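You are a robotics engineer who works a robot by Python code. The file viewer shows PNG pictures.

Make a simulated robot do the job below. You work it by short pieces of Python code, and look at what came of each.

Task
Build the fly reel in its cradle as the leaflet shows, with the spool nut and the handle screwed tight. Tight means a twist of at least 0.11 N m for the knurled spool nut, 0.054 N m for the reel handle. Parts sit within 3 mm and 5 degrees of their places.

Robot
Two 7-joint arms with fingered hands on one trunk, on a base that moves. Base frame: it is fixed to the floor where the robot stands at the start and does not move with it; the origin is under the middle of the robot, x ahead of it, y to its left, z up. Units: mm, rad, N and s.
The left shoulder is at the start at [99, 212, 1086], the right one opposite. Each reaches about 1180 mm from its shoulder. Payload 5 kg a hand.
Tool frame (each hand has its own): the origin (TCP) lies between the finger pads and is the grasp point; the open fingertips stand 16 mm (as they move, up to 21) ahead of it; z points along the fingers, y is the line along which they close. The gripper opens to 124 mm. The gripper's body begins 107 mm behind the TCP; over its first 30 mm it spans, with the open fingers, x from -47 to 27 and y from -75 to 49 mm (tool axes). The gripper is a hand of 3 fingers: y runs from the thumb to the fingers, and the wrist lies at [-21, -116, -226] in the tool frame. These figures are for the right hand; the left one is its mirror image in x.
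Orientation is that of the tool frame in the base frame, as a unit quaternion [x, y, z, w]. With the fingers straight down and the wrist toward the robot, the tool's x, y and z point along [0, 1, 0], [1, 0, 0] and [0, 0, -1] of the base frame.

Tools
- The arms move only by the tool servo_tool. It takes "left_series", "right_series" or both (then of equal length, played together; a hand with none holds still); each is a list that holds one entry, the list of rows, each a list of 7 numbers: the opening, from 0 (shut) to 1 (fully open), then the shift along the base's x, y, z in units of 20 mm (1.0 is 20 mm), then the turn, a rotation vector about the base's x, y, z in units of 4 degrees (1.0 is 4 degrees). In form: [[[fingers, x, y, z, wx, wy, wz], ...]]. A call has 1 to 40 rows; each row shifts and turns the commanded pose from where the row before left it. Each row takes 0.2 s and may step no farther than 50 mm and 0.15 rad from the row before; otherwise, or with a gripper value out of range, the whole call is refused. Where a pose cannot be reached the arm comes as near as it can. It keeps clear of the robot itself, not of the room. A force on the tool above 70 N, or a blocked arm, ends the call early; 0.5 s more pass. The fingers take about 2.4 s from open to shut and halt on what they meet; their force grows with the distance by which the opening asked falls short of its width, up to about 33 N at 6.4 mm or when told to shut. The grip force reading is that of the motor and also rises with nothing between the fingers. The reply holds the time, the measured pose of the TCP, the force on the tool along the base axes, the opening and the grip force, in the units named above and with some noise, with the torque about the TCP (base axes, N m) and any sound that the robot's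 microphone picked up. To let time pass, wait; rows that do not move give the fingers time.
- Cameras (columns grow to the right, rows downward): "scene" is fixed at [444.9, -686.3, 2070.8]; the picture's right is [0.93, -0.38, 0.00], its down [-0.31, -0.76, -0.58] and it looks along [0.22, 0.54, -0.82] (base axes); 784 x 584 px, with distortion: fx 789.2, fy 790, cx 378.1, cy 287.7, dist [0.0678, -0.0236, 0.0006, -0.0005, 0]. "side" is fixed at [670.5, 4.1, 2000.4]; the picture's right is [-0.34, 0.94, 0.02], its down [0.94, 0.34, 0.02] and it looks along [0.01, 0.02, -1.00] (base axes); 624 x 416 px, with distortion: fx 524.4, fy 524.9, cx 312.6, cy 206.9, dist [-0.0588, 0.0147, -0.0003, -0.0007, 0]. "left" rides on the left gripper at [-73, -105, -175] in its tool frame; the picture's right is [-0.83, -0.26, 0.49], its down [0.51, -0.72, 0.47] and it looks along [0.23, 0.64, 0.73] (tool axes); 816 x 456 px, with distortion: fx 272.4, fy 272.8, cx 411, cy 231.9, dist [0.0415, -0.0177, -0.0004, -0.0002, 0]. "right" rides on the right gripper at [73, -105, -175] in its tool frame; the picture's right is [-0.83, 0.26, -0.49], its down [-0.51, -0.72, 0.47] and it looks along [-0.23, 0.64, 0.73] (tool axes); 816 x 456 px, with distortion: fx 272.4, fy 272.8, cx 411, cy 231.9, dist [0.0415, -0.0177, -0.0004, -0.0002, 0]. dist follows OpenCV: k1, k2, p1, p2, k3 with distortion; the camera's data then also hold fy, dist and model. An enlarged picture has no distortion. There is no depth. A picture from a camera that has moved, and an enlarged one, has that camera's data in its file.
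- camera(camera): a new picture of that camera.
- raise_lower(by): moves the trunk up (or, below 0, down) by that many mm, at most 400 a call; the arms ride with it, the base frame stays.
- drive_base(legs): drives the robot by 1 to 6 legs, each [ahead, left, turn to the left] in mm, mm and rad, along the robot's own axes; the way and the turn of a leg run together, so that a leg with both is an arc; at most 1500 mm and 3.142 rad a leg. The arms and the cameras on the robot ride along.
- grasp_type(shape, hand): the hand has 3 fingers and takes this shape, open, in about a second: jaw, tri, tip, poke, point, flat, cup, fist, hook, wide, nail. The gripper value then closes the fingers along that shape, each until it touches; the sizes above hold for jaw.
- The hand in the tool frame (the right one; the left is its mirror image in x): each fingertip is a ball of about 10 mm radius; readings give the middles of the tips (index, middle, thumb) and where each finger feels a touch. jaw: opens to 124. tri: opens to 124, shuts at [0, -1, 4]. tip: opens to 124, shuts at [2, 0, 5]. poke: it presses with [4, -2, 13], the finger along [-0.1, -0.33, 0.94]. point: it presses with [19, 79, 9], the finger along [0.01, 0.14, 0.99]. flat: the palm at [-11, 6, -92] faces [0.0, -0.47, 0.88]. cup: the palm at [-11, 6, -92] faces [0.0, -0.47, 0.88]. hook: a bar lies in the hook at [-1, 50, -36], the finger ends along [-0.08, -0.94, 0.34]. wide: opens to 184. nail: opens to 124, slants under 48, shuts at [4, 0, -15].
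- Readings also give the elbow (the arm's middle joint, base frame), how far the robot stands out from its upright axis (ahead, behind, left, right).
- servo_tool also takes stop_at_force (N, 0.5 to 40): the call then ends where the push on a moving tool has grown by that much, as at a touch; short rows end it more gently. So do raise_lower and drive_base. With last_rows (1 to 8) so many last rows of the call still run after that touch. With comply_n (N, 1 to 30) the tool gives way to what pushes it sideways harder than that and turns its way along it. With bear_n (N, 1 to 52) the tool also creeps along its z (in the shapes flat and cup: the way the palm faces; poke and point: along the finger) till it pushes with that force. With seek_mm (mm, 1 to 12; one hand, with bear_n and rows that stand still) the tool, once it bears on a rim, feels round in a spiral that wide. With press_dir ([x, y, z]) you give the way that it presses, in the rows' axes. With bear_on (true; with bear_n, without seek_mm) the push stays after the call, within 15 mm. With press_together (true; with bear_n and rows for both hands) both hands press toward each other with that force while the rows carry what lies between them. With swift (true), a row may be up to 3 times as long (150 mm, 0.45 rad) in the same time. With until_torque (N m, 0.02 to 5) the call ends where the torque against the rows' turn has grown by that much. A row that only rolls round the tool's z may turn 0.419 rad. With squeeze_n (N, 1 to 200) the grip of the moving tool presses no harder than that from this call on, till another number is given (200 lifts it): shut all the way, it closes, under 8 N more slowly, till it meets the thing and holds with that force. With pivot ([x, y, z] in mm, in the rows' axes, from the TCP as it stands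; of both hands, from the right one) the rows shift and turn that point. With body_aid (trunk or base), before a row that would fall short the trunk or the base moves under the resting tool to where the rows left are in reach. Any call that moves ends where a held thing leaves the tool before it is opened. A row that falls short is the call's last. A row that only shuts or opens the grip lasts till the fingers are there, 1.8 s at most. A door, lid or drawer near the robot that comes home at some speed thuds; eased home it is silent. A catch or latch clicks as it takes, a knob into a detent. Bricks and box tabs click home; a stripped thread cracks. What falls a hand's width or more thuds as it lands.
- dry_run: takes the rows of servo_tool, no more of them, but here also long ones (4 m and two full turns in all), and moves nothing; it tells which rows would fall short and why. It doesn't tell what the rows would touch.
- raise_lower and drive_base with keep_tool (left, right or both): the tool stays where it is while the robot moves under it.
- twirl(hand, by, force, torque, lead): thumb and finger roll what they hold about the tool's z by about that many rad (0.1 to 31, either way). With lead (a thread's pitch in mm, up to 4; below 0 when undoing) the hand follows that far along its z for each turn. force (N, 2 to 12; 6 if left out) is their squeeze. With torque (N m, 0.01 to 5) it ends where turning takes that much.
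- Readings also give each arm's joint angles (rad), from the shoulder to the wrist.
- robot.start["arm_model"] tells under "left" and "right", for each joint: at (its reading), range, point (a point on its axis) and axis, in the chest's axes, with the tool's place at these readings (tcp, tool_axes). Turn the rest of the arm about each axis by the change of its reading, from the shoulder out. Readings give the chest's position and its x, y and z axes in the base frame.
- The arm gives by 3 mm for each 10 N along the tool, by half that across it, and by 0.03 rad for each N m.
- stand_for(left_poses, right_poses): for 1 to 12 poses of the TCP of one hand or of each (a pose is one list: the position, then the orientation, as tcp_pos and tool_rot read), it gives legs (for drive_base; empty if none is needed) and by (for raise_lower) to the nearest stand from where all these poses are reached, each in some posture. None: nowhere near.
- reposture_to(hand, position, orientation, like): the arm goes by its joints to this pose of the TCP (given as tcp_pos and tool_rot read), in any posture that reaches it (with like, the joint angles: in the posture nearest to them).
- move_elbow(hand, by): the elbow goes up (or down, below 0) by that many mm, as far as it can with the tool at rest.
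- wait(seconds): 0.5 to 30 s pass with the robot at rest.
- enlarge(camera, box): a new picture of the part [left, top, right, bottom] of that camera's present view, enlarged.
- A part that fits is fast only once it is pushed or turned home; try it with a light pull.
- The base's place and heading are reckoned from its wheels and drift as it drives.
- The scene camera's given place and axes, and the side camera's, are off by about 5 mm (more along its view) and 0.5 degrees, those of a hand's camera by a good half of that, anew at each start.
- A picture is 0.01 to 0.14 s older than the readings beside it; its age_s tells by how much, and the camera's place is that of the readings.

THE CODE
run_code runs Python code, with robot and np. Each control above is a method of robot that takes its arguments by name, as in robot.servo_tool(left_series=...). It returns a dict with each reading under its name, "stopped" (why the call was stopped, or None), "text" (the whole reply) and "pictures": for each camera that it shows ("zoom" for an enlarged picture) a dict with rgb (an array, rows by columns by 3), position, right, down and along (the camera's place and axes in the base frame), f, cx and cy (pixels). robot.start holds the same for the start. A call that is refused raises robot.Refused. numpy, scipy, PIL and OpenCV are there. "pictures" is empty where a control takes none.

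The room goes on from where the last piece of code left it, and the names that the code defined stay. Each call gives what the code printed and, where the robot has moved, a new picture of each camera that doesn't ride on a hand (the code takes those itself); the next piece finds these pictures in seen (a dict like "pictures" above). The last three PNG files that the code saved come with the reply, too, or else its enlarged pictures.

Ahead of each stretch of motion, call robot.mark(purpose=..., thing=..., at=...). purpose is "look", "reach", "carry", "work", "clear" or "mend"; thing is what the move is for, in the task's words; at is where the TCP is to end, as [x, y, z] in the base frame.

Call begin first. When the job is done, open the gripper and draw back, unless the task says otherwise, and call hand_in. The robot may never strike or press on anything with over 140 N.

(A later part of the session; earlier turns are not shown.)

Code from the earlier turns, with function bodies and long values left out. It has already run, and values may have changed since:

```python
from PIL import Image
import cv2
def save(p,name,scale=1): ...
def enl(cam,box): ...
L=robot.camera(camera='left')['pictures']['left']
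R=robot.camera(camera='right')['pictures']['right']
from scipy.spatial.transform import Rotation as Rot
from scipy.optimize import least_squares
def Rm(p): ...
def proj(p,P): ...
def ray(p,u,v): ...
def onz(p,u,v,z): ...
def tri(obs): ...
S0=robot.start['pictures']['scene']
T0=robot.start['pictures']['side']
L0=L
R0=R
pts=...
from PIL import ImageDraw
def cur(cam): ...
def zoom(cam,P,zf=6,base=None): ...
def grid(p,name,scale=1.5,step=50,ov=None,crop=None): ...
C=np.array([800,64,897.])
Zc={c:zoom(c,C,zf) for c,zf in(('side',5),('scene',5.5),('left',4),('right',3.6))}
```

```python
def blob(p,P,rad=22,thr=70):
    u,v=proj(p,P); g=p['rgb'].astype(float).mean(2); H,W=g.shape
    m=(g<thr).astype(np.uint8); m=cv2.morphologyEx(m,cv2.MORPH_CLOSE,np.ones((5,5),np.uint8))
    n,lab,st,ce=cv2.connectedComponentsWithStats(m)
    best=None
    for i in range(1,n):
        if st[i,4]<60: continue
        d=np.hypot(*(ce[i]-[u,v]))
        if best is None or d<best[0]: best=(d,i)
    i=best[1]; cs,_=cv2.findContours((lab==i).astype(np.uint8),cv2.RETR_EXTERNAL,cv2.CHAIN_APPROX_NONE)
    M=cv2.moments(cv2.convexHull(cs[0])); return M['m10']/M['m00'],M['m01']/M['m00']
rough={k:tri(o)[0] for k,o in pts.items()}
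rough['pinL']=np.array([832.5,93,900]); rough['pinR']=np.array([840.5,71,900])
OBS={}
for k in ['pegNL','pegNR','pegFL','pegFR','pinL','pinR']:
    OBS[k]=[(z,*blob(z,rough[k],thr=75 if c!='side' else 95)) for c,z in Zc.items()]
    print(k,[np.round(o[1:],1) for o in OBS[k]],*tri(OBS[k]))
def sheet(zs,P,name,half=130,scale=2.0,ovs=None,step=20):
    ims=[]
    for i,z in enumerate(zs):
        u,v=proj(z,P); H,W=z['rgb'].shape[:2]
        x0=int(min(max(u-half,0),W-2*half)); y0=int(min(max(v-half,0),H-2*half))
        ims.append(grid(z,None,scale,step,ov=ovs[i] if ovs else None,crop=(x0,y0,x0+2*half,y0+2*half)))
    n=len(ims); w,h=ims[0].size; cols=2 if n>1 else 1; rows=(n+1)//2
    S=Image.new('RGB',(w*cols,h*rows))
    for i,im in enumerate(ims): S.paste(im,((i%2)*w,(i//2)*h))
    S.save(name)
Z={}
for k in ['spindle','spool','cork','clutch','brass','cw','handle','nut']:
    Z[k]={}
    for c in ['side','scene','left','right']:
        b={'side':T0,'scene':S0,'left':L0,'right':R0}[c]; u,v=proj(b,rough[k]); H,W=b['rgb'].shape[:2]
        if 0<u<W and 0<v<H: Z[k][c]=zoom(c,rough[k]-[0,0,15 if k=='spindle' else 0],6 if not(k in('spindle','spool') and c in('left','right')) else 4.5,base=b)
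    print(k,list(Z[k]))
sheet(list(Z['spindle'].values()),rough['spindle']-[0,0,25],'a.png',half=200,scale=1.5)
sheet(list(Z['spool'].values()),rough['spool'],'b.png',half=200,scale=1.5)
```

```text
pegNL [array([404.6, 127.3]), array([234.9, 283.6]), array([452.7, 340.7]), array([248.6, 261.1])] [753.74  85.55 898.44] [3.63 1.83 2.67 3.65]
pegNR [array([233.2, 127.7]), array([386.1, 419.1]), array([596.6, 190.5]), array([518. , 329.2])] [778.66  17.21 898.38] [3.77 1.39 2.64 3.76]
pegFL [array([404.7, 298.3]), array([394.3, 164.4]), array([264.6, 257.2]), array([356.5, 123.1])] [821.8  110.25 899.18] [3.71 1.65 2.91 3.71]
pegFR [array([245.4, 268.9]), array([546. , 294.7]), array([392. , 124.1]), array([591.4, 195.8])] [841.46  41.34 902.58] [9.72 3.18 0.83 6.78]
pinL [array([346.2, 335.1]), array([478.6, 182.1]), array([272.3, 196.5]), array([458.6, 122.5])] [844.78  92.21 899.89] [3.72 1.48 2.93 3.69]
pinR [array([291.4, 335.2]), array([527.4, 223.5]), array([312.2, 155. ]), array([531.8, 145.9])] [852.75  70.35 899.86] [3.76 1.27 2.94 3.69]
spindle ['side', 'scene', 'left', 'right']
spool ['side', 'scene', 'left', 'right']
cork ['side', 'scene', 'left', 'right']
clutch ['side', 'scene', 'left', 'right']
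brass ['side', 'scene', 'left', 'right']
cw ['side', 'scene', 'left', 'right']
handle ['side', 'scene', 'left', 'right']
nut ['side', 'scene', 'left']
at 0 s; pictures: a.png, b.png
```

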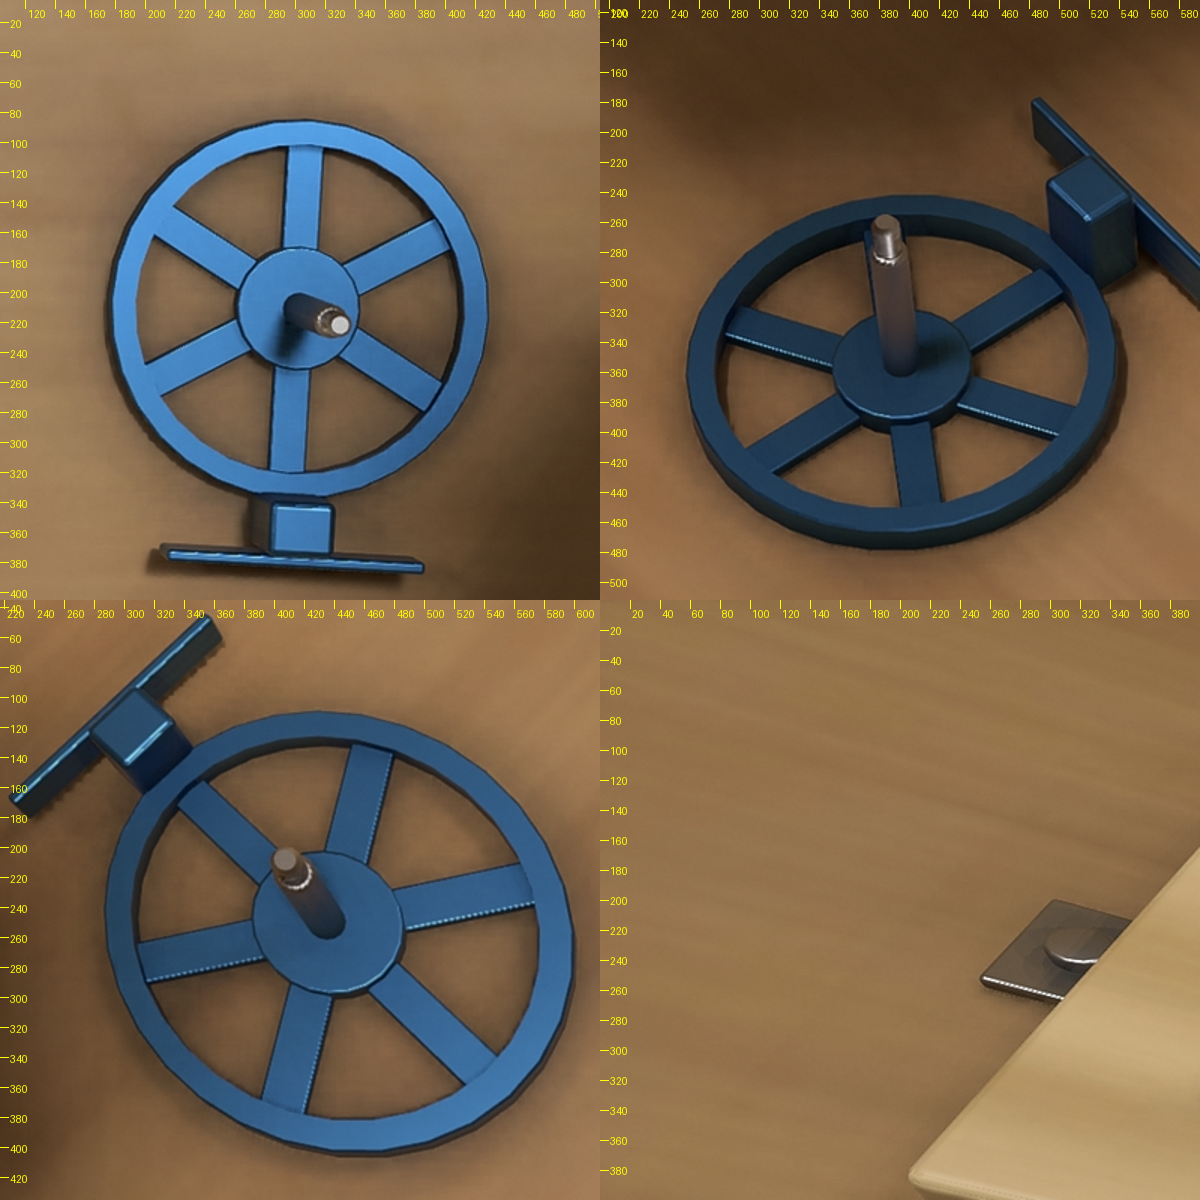

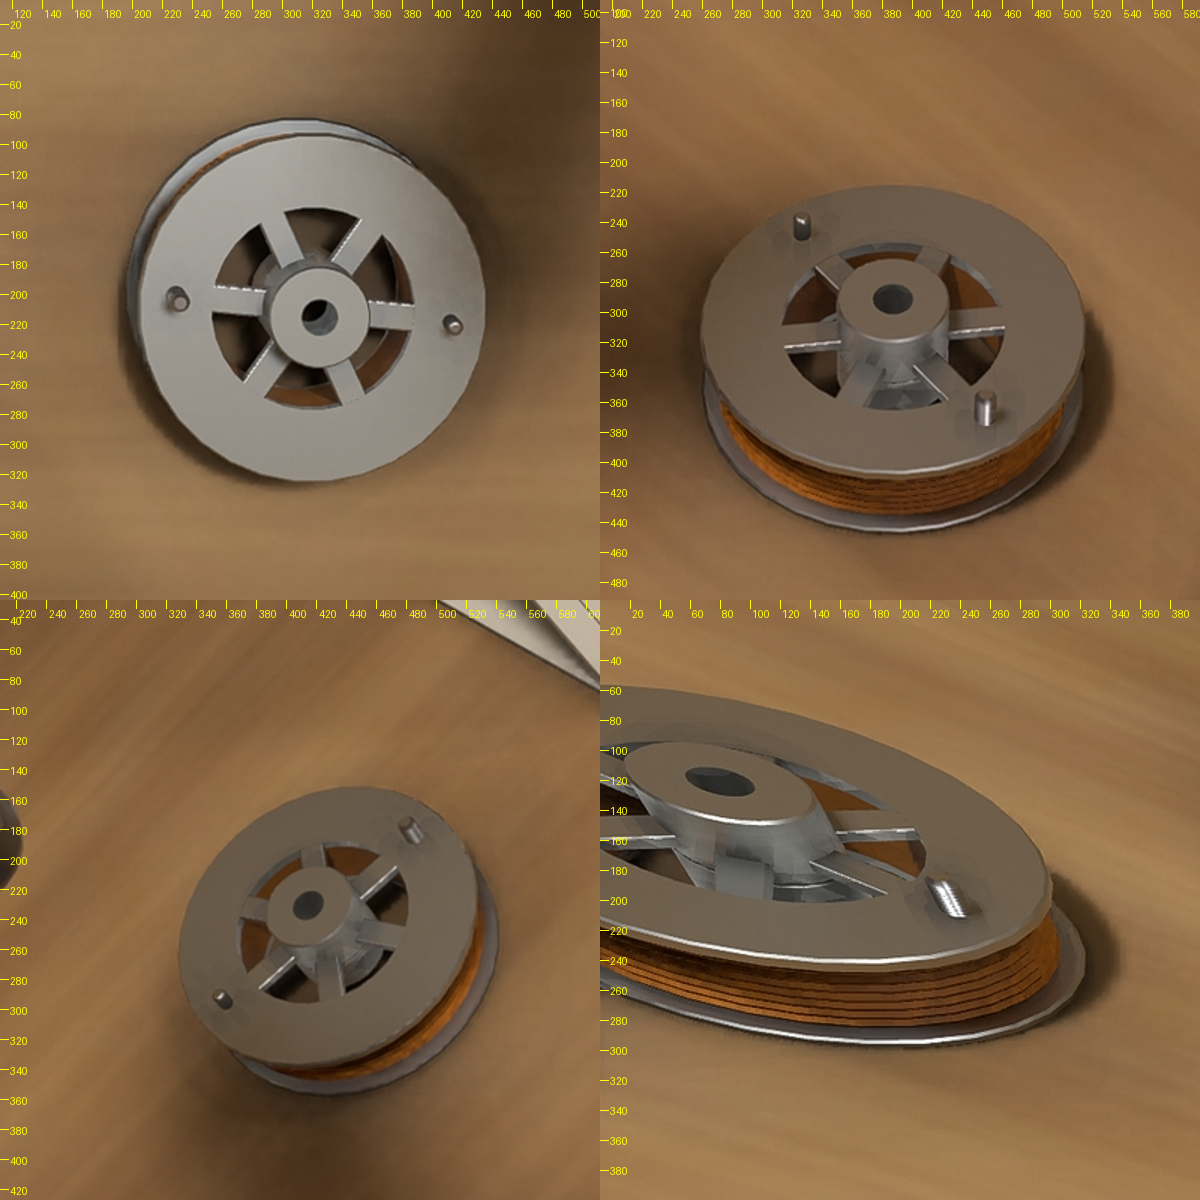

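```python
class Sheet:
    def __init__(s,zs,P,name,half=130,scale=2.0,ovs=None,step=0,cols=2):
        s.items=[]; ims=[]; s.scale=scale; s.cols=cols
        Ps=P if isinstance(P,list) else [P]*len(zs)
        for i,z in enumerate(zs):
            u,v=proj(z,Ps[i]); H,W=z['rgb'].shape[:2]
            x0=int(min(max(u-half,0),W-2*half)); y0=int(min(max(v-half,0),H-2*half))
            ims.append(grid(z,None,scale,step,ov=ovs[i] if ovs else None,crop=(x0,y0,x0+2*half,y0+2*half))); s.items.append((z,x0,y0))
        n=len(ims); w,h=ims[0].size; s.w=w; cols=s.cols=min(cols,n); rows=(n+cols-1)//cols
        S=Image.new('RGB',(w*cols,h*rows))
        for i,im in enumerate(ims): S.paste(im,((i%cols)*w,(i//cols)*h))
        if name: S.save(name)
    def __call__(s,X,Y):
        i=int(Y//s.w)*s.cols+int(X//s.w); z,x0,y0=s.items[i]
        return z,(X%s.w+.5)/s.scale-.5+x0,(Y%s.w+.5)/s.scale-.5+y0
shF=Sheet(list(Z['spindle'].values()),rough['spindle']-[0,0,25],None,half=200,scale=1.5)
shS=Sheet(list(Z['spool'].values()),rough['spool'],None,half=200,scale=1.5)
shA=Sheet(list(Z['cork'].values()),rough['cork'],'a.png',half=150,scale=2)
shB=Sheet(list(Z['clutch'].values()),rough['clutch'],'b.png',half=100,scale=3)
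shC=Sheet(list(Z['brass'].values()),rough['brass'],'c.png',half=100,scale=3)
```

```text
at 0 s; pictures: a.png, b.png, c.png
```

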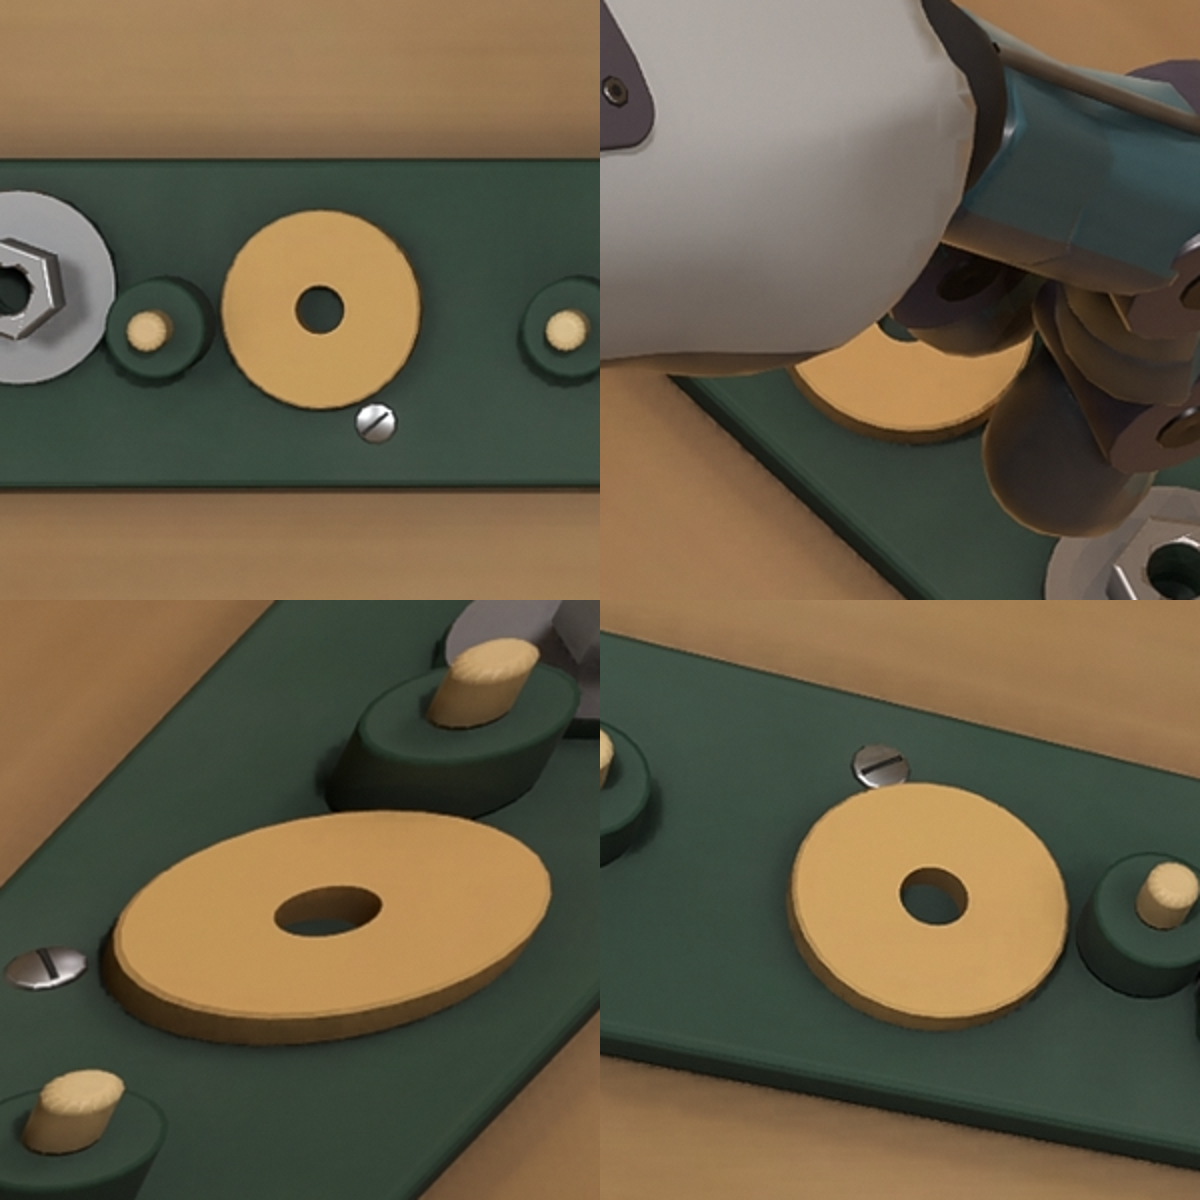

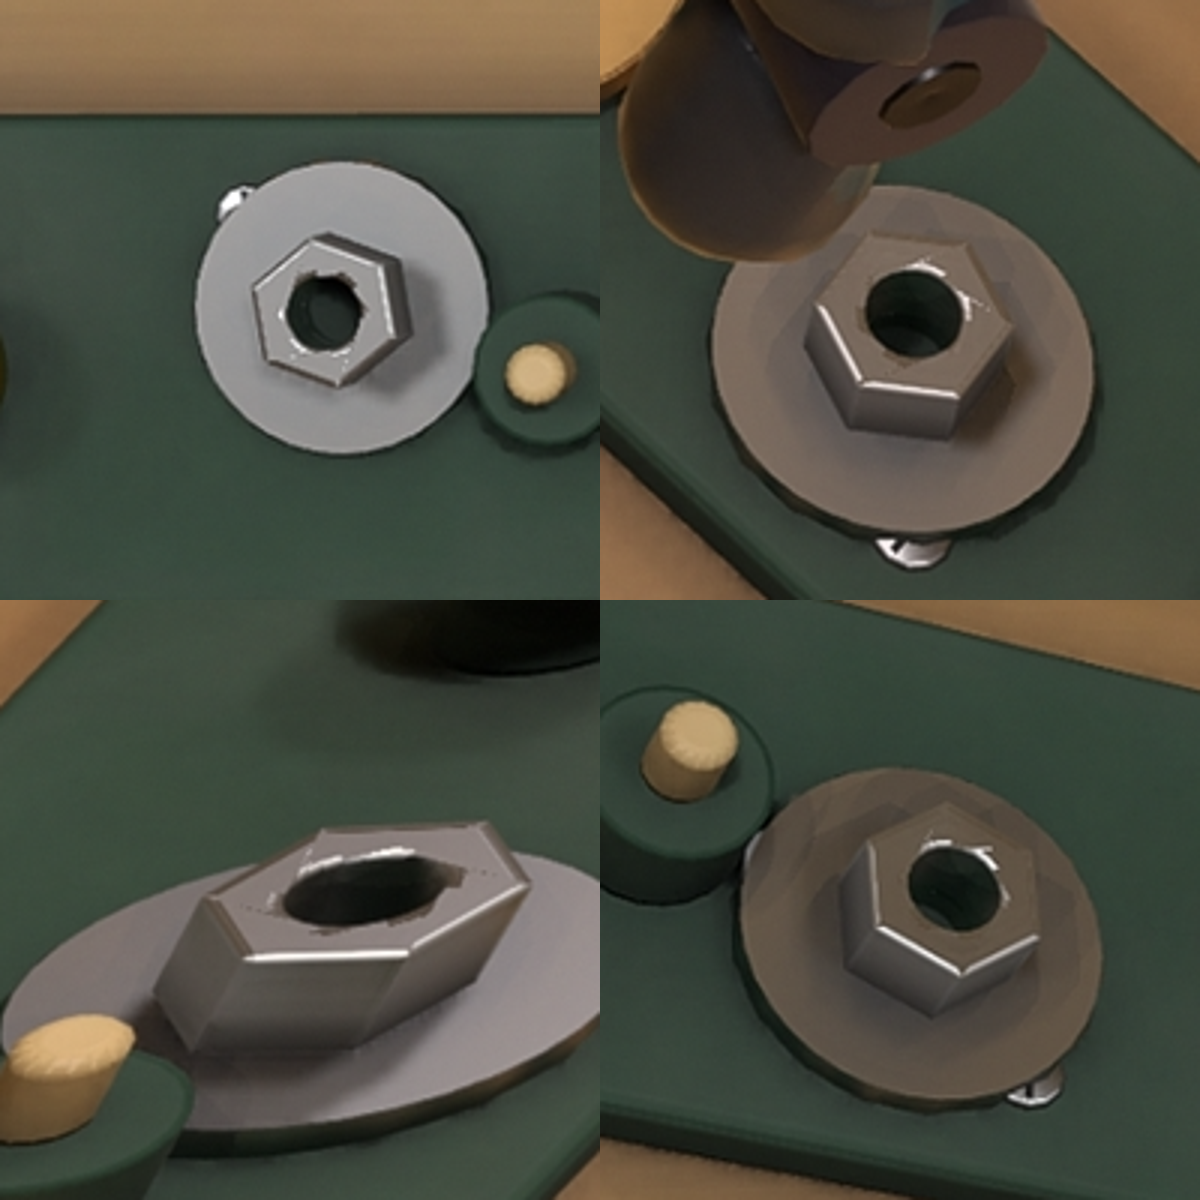

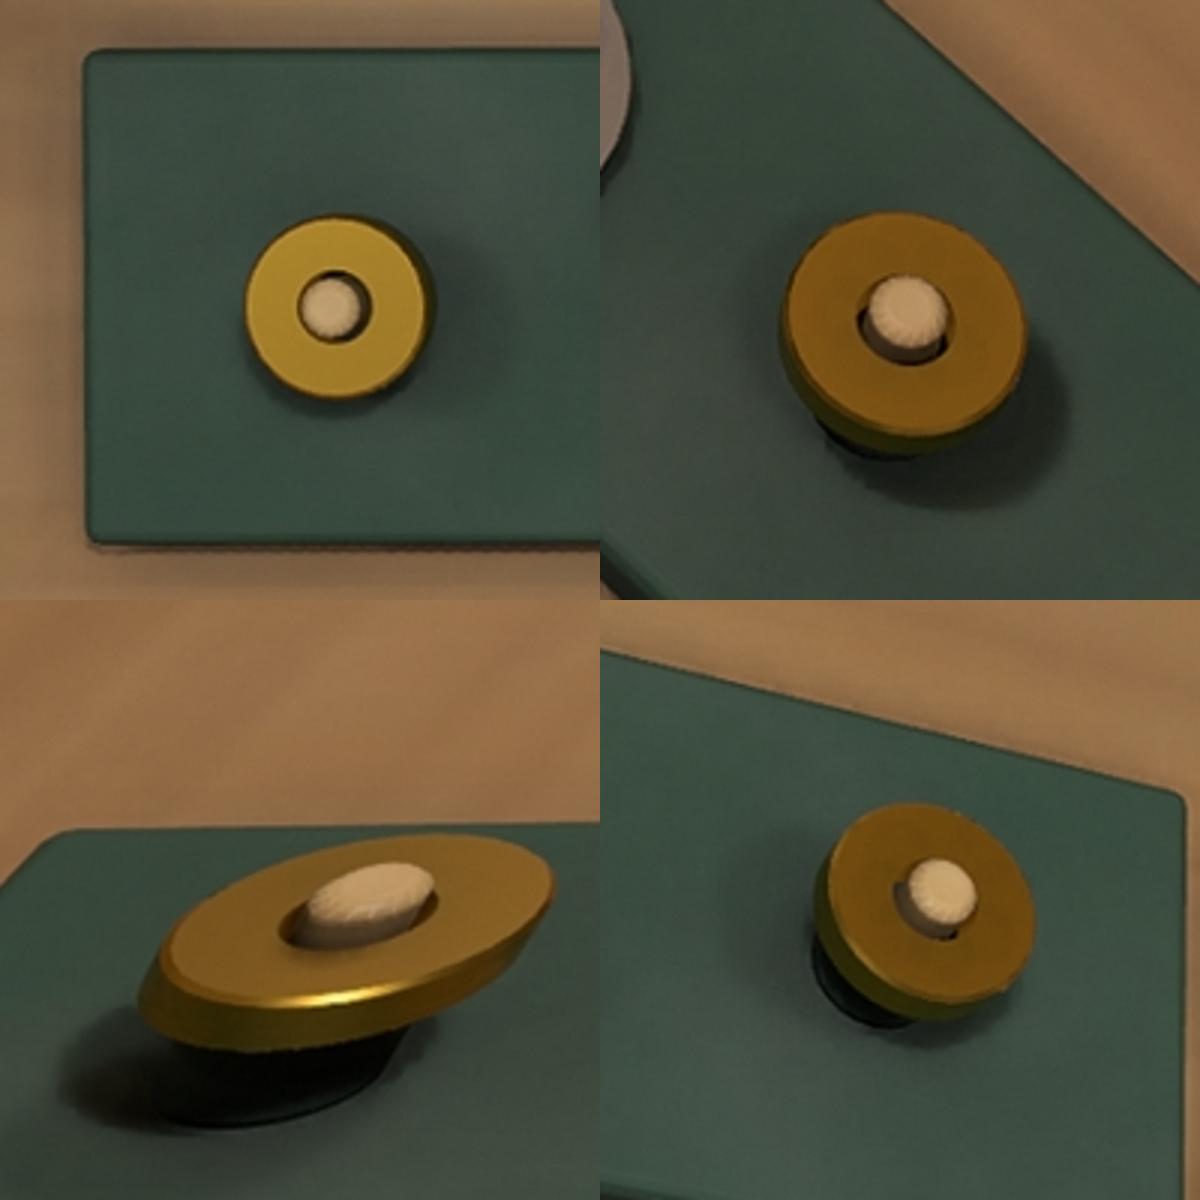

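```python
shD=Sheet(list(Z['cw'].values()),rough['cw'],'a.png',half=60,scale=4)
shE=Sheet(list(Z['handle'].values()),rough['handle'],'b.png',half=80,scale=3)
shG=Sheet(list(Z['nut'].values())[:2],rough['nut'],'c.png',half=60,scale=4)
```

```text
at 0 s; pictures: a.png, b.png, c.png
```

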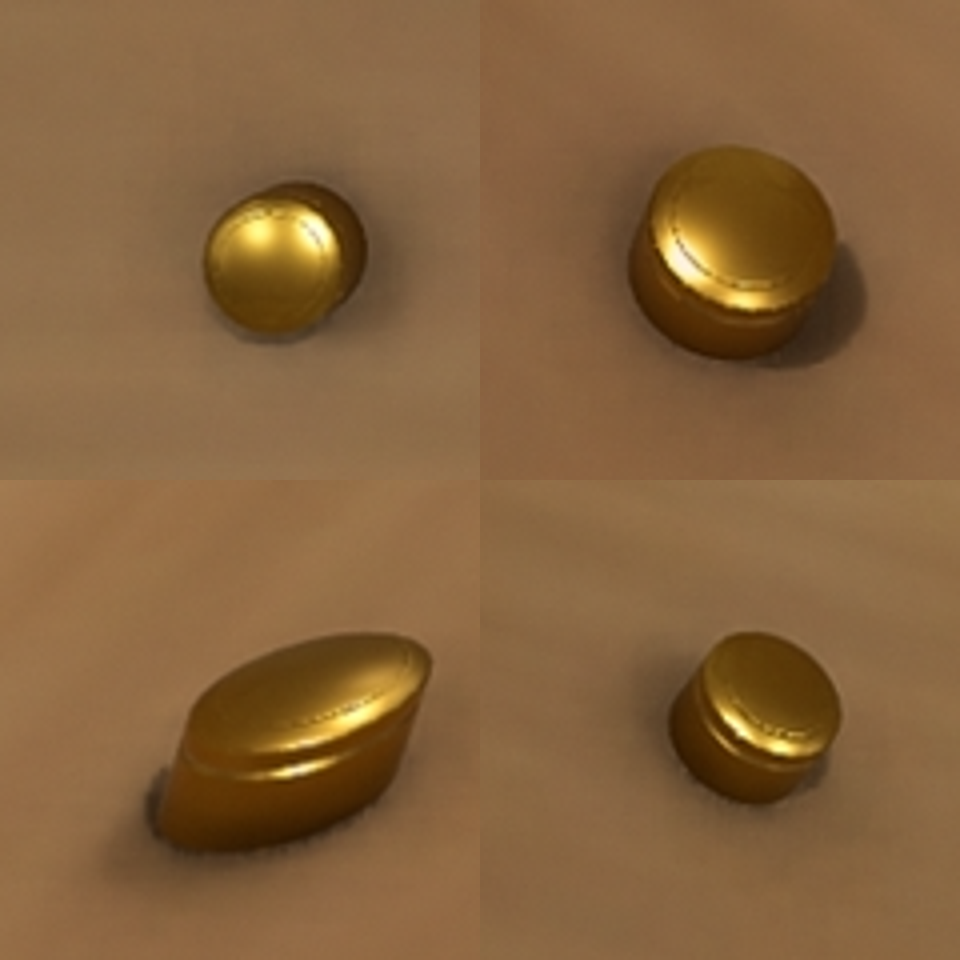

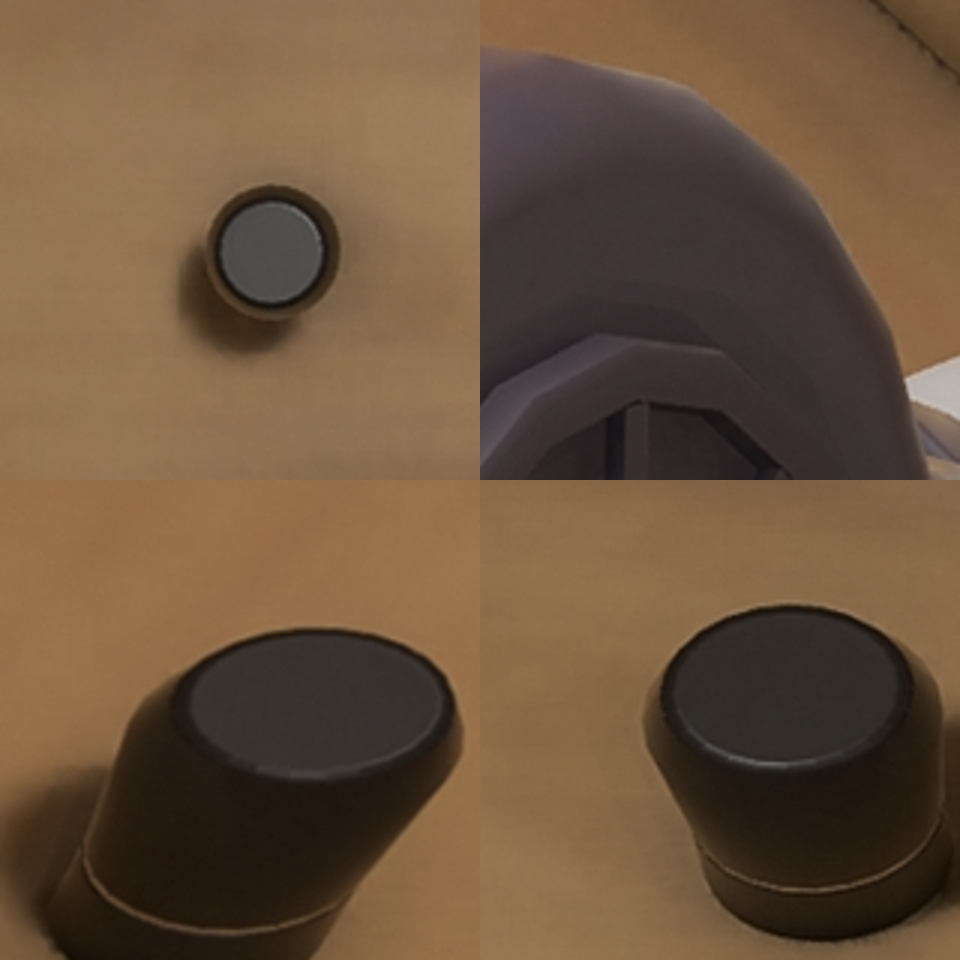

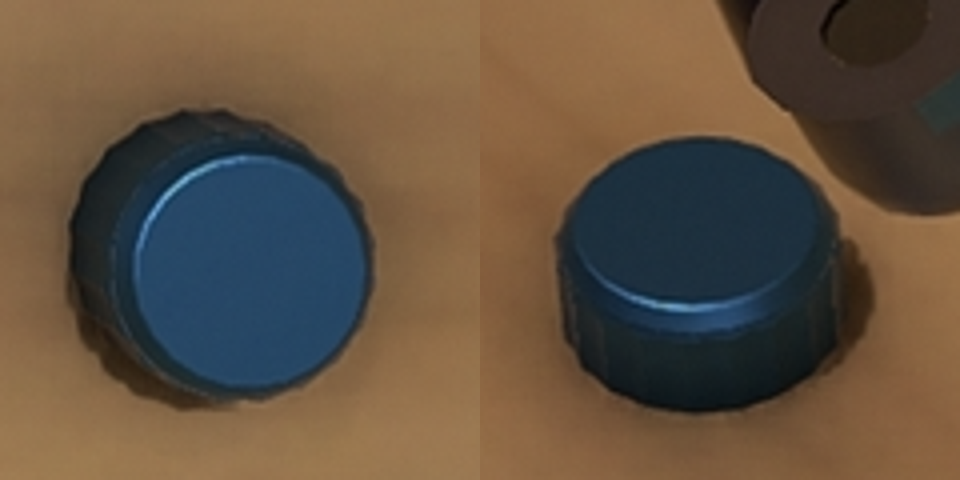

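```python
for c,z in Zc.items(): z['cam']=c
OBS['pegFR'][0]=(Zc['side'],*blob(Zc['side'],onz(Zc['side'],233,298,899),thr=95))
print(OBS['pegFR'][0][1:])
def add(k,sh,xy): OBS[k]=[sh(*p) for p in xy]
add('spindle',shF,[(340,325),(886,222),(286,859)])
add('hub',shF,[(298,308),(902,363),(328,922)])
add('spool',shS,[(319,317),(893,298),(308,906),(720,781)])
add('stud',shS,[(180,303),(986,396),(407,823),(940,884)])
add('pin',shS,[(456,326),(802,218),(220,996)])
add('cork',shA,[(320,309),(328,911),(934,896)])
add('post2',shA,[(146,331),(496,658),(1172,882)])
add('screw',shA,[(376,423),(46,969),(881,766)])
add('clutch',shB,[(324,313),(914,313),(367,888),(954,886)])
add('brass',shC,[(330,308),(909,308),(373,886),(943,891)])
add('cw',shD,[(272,265),(744,222),(312,690),(773,686)])
add('handle',shE,[(271,252),(318,702),(788,688)])
add('nut',shG,[(250,272),(694,222)])
CAMS=['side','scene','left','right']
CORR={c:np.zeros(6) for c in CAMS}
def fix(p,corr=None):
    c=(corr or CORR)[p['cam']]; R_=Rm(p); q=dict(p)
    q['position']=p['position']+c[3:]@R_
    R2=Rot.from_rotvec(c[:3]).as_matrix()@R_
    q['right'],q['down'],q['along']=R2; q['fixed']=True; return q
def BA(OBS,extra=None,verbose=True):
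    keys=list(OBS); X0=np.concatenate([np.concatenate([CORR[c] for c in CAMS])]+[tri(OBS[k])[0] for k in keys])
    def res(X):
        co={c:X[6*i:6*i+6] for i,c in enumerate(CAMS)}; out=[]
        for c in CAMS:
            s=(0.005,3.5) if c in('side','scene') else (0.003,2.0)
            out+= list(co[c][:3]/s[0])+list(co[c][3:]/s[1])
        for j,k in enumerate(keys):
            P=X[24+3*j:27+3*j]
            for z,u,v in OBS[k]:
                q=fix(z,co); dist=np.linalg.norm(P-q['position']); 
                out+=list((proj(q,P)-[u,v])*((P-q['position'])@q['along'])/q['f']/0.3)
        if extra: out+=list(extra({k:X[24+3*j:27+3*j] for j,k in enumerate(keys)}))
        return np.array(out)
    s=least_squares(res,X0,loss='soft_l1',x_scale='jac')
    for i,c in enumerate(CAMS): CORR[c]=s.x[6*i:6*i+6]
    P={k:s.x[24+3*j:27+3*j] for j,k in enumerate(keys)}
    if verbose:
        for c in CAMS: print(c,np.degrees(CORR[c][:3]),CORR[c][3:])
        for k in keys: print(k,P[k],tri([(fix(z),u,v) for z,u,v in OBS[k]])[1])
    return P
def level(P):
    return [(P[a][2]-P['pegNL'][2])/0.15 for a in('pegNR','pegFL','pegFR')]+[(P['spindle'][i]-P['hub'][i])/0.4 for i in(0,1)]
PT=BA(OBS,level)
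```

```text
(233.18590435095288, 298.8198489751888)
side [-0.06  0.22  0.1 ] [-2.08 -0.05 -1.46]
scene [ 0.13 -0.16 -0.24] [ 0.04 -1.28  1.34]
left [0.03 0.15 0.1 ] [-0.84 -0.88 -0.08]
right [ 0.09 -0.03  0.02] [-0.78  2.08  0.14]
pegNL [755.38  83.34 895.92] [0.15 0.14 0.1  0.12]
pegNR [780.42  14.82 895.88] [0.05 0.11 0.06 0.04]
pegFL [823.91 108.36 895.96] [0.09 0.08 0.09 0.08]
pegFR [848.93  39.82 895.94] [0.05 0.08 0.1  0.06]
pinL [846.99  90.27 896.76] [0.08 0.11 0.11 0.08]
pinR [855.01  68.34 896.71] [0.08 0.11 0.08 0.09]
spindle [678.42 247.64 924.91] [0.23 0.13 0.13]
hub [678.28 247.64 877.9 ] [0.05 0.12 0.15]
spool [855.64 292.45 902.64] [0.17 0.03 0.17 0.15]
stud [864.05 259.63 900.69] [0.23 0.18 0.39 0.51]
pin [846.97 325.22 899.24] [0.26 0.23 0.12]
cork [ 818.56 -167.02  884.23] [0.13 0.06 0.12]
post2 [ 831.13 -192.75  896.66] [0.12 0.04 0.09]
screw [ 835.16 -151.15  879.53] [0.09 0.13 0.21]
clutch [ 833.61 -219.72  891.42] [0.06 0.03 0.02 0.09]
brass [ 856.85 -263.09  896.62] [0.07 0.07 0.27 0.33]
cw [ 968.59 -250.44  880.03] [0.12 0.08 0.21 0.15]
handle [722.37 -40.83 897.24] [0.09 0.03 0.08]
nut [780.87 538.89 885.13] [0.13 0.13]
at 0 s; pictures: none, as the robot has not moved
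```

```python
from scipy.ndimage import map_coordinates, gaussian_filter
def circ(c,r,n=60,ax=None,a0=0,a1=2*np.pi):
    t=np.linspace(a0,a1,n,endpoint=False); c=np.array(c,float)
    e1,e2=np.array([1.,0,0]),np.array([0,1.,0])
    if ax is not None:
        ax=np.array(ax,float)/np.linalg.norm(ax); e1=e1-ax*(e1@ax); e1/=np.linalg.norm(e1); e2=np.cross(ax,e1)
    return c+r*(np.outer(np.cos(t),e1)+np.outer(np.sin(t),e2))
def T3(sh,xy): return tri([(fix(z),u,v) for z,u,v in [sh(*p) for p in xy]])
def Oz(sh,X,Y,zz):
    z,u,v=sh(X,Y); return onz(fix(z),u,v,zz)
# frame features
print('foot ends',T3(shF,[(168,554),(1196+0,268)]) if 0 else '',T3(shF,[(168,555),(210,619)]),T3(shF,[(423,568),(1036,99),(11,798)]))
for zz in (878,):
    print([np.linalg.norm(Oz(shF,*p,zz)[:2]-PT['hub'][:2]).round(2) for p in [(300,120),(488,308),(111,308),(300,145),(463,308),(359,308)]])
print('neck',T3(shF,[(272,505),(1086,218),(171,722)]),T3(shF,[(333,507),(1048,182),(128,762)]))
h=PT['hub']
def ovl(sh,sets): return [[(proj(fix(z),s),col) for s,col in sets] for z,_,_ in sh.items]
RED,GRN,YEL,CY=(255,0,0),(0,255,0),(255,255,0),(0,255,255)
sets=[(circ([*h[:2],877.9],45),RED),(circ([*h[:2],870],45),GRN),(circ([*h[:2],877.9],14.5),YEL),(circ([*h[:2],916],4,16),CY),(circ([*h[:2],924.9],3,12),GRN),(circ([*h[:2],877.9],4,16),CY)]
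Sheet([z for z,_,_ in shF.items][:3],rough['spindle']-[0,0,25],'a.png',half=200,scale=1.5,ovs=ovl(shF,sets))
s=PT['spool']
sets=[(circ([*s[:2],894],41),RED),(circ([*s[:2],870],41),GRN),(circ([*s[:2],902.6],11.5),YEL),(circ([*s[:2],902.6],4.3,16),CY)]
Sheet([z for z,_,_ in shS.items],rough['spool'],'b.png',half=200,scale=1.5,ovs=ovl(shS,sets))
```

```text
foot ends  (array([744.11, 235.78, 891.03]), array([0.14, 0.14])) (array([726.4 , 293.81, 893.09]), array([0.23, 0.2 , 0.34]))
[np.float64(45.44), np.float64(45.92), np.float64(45.32), np.float64(39.41), np.float64(39.86), np.float64(14.68)]
neck (array([723.88, 254.09, 897.87]), array([0.55, 0.33, 0.28])) (array([719.74, 266.9 , 898.13]), array([0.44, 0.3 , 0.36]))
at 0 s; pictures: a.png, b.png
```

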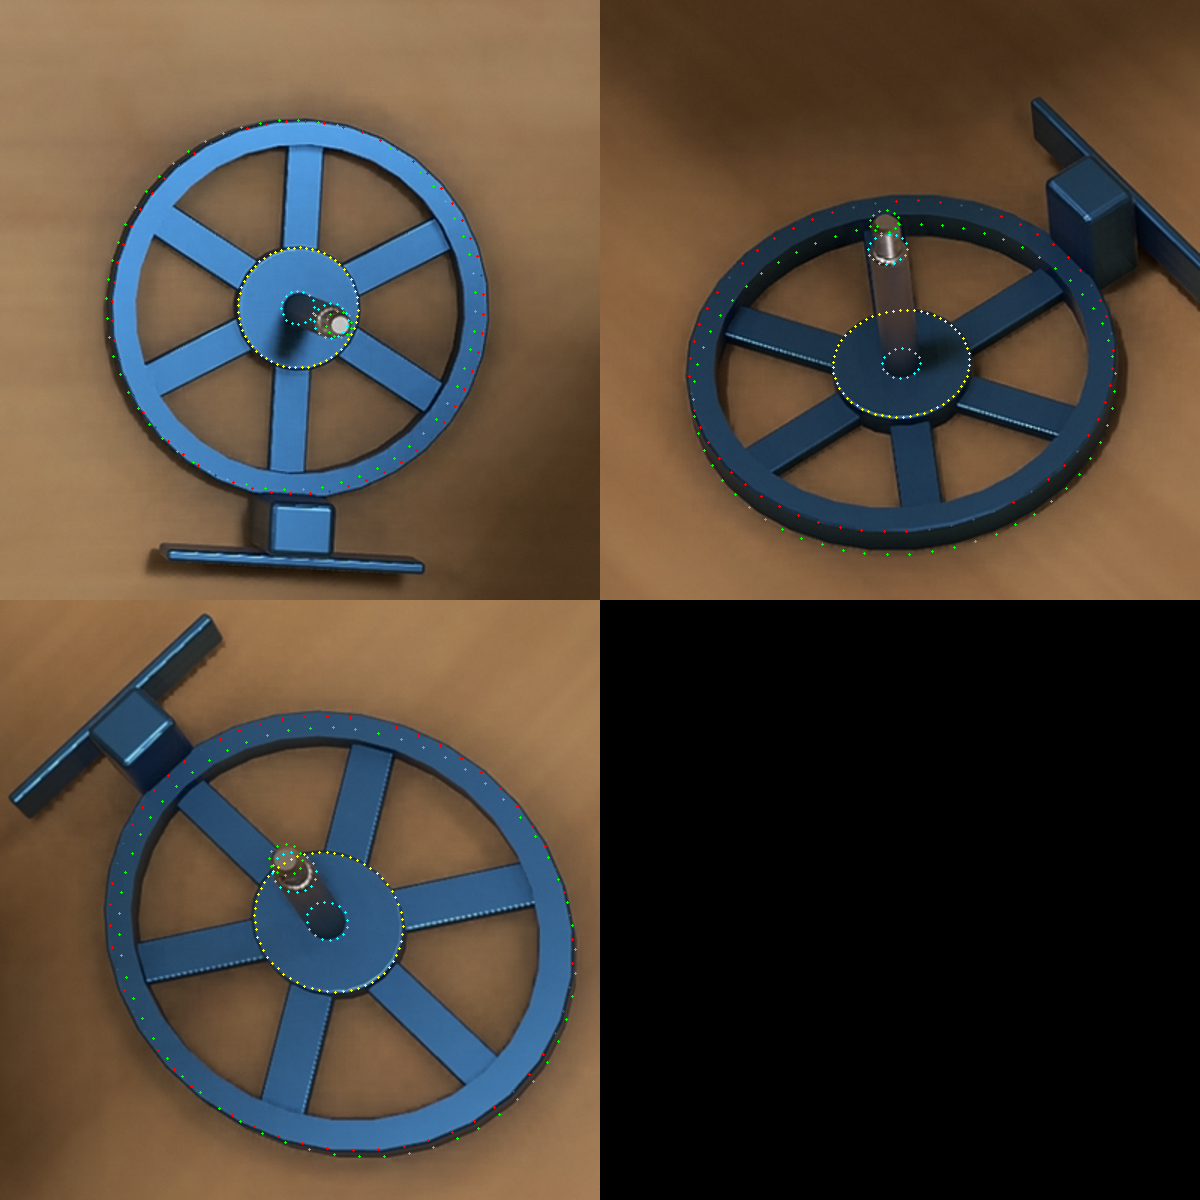

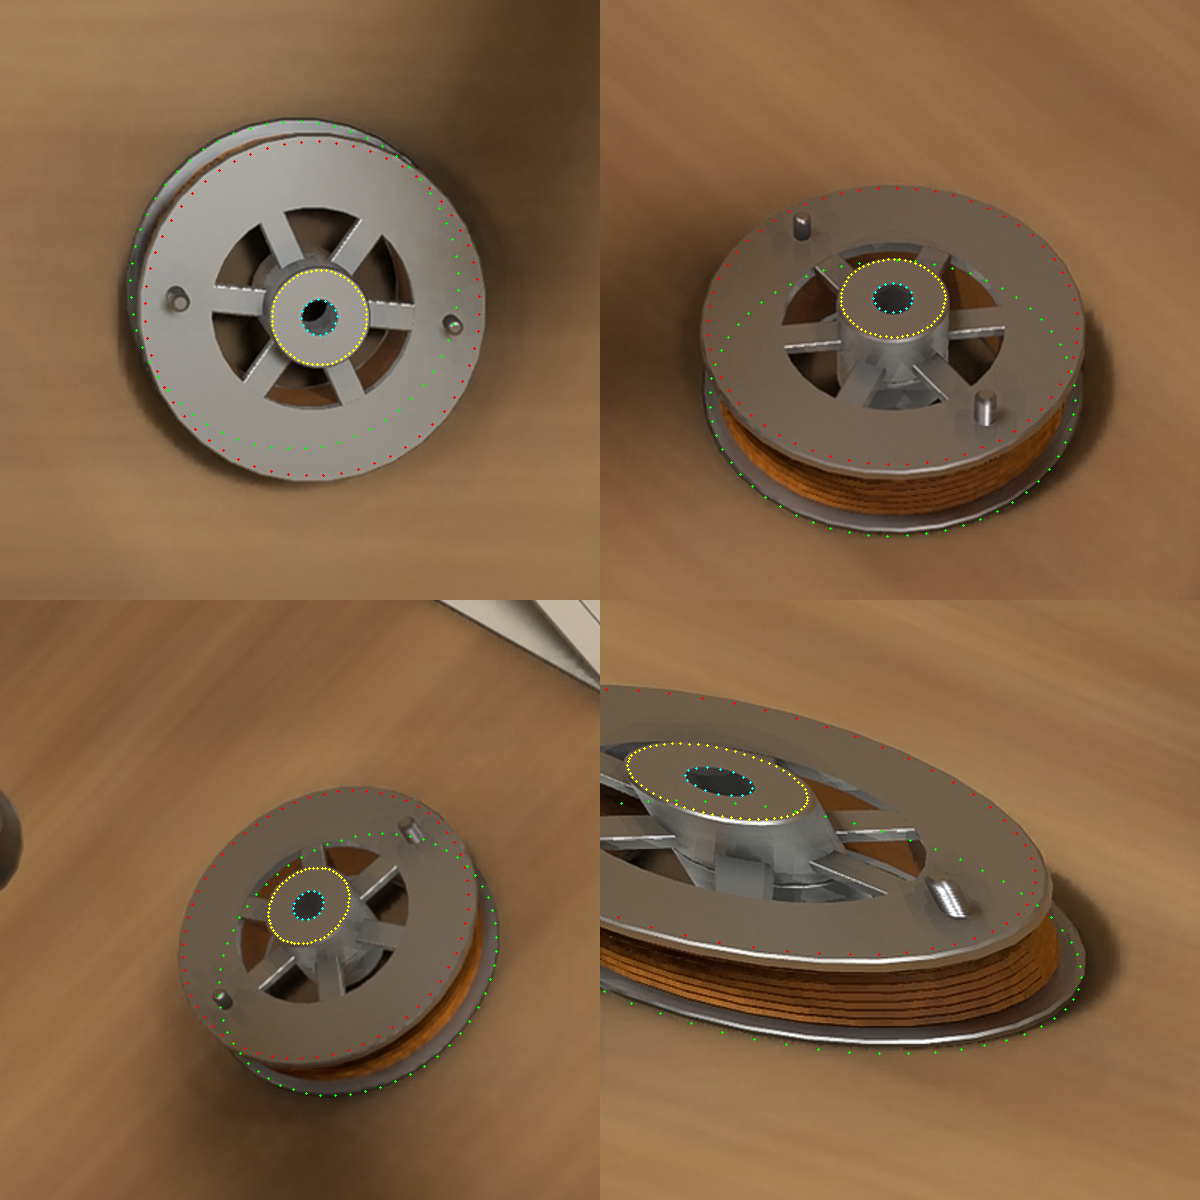

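```python
def ov(sh,P,name,sets,half,scale,n=4):
    return Sheet([z for z,_,_ in sh.items][:n],P,name,half=half,scale=scale,ovs=ovl(sh,sets))
c=PT['cork']; k=PT['clutch']
hexv=[T3(shB,x)[0] for x in [[(316,238),(816,306),(412,950),(961,973)],[(386,268),(868,236),(247,953),(881,929)],[(257,286),(863,392),(526,884),(1037,934)]]]
print(np.array(hexv),[ (np.linalg.norm(v[:2]-k[:2]).round(2),np.degrees(np.arctan2(*(v-k)[1::-1])).round(1)) for v in hexv])
hv=[Oz(shB,*p,891.4) for p in [(316,238),(386,268),(394,340),(336,385),(266,358),(256,284)]]
print([ (np.linalg.norm(v[:2]-k[:2]).round(2),np.degrees(np.arctan2(*(v-k)[1::-1])).round(1)) for v in hv])
ov(shA,rough['cork'],'a.png',[(circ(c,17),RED),(circ(c-[0,0,4],17),GRN),(circ(c,4.3,20),CY),(circ([*k[:2],883.2],17),YEL),(circ([*PT['post2'][:2],890],9,30),RED)],150,2)
ov(shB,rough['clutch'],'b.png',[(circ([*k[:2],883.2],17),RED),(circ([*k[:2],880.2],17),GRN),(circ(k,4.3,20),CY)],100,3)
shP=Sheet(list(Zc.values()),PT['pegFR']+[3,15,0],None,half=100,scale=3)
sets=[(circ([*PT[p][:2],892.5],r,24),col) for p,r,col in [('pegFR',5,RED),('pinR',3,RED),('pinL',3,RED)]]+[(circ([*PT['pegFR'][:2],899.5],2.5,16),CY),(circ([*PT['pinR'][:2],901],1.5,12),CY)]
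ov(shP,PT['pegFR']+[3,15,0],'c.png',sets,100,3)
```

```text
[[ 825.88 -220.43  891.36]
 [ 830.07 -213.44  890.77]
 [ 829.67 -226.95  891.4 ]] [(np.float64(7.77), np.float64(-174.7)), (np.float64(7.21), np.float64(119.4)), (np.float64(8.23), np.float64(-118.6))]
[(np.float64(8.97), np.float64(-154.4)), (np.float64(9.14), np.float64(146.0)), (np.float64(8.91), np.float64(89.0)), (np.float64(8.67), np.float64(29.5)), (np.float64(8.68), np.float64(-32.0)), (np.float64(8.71), np.float64(-93.4))]
at 0 s; pictures: a.png, b.png, c.png
```

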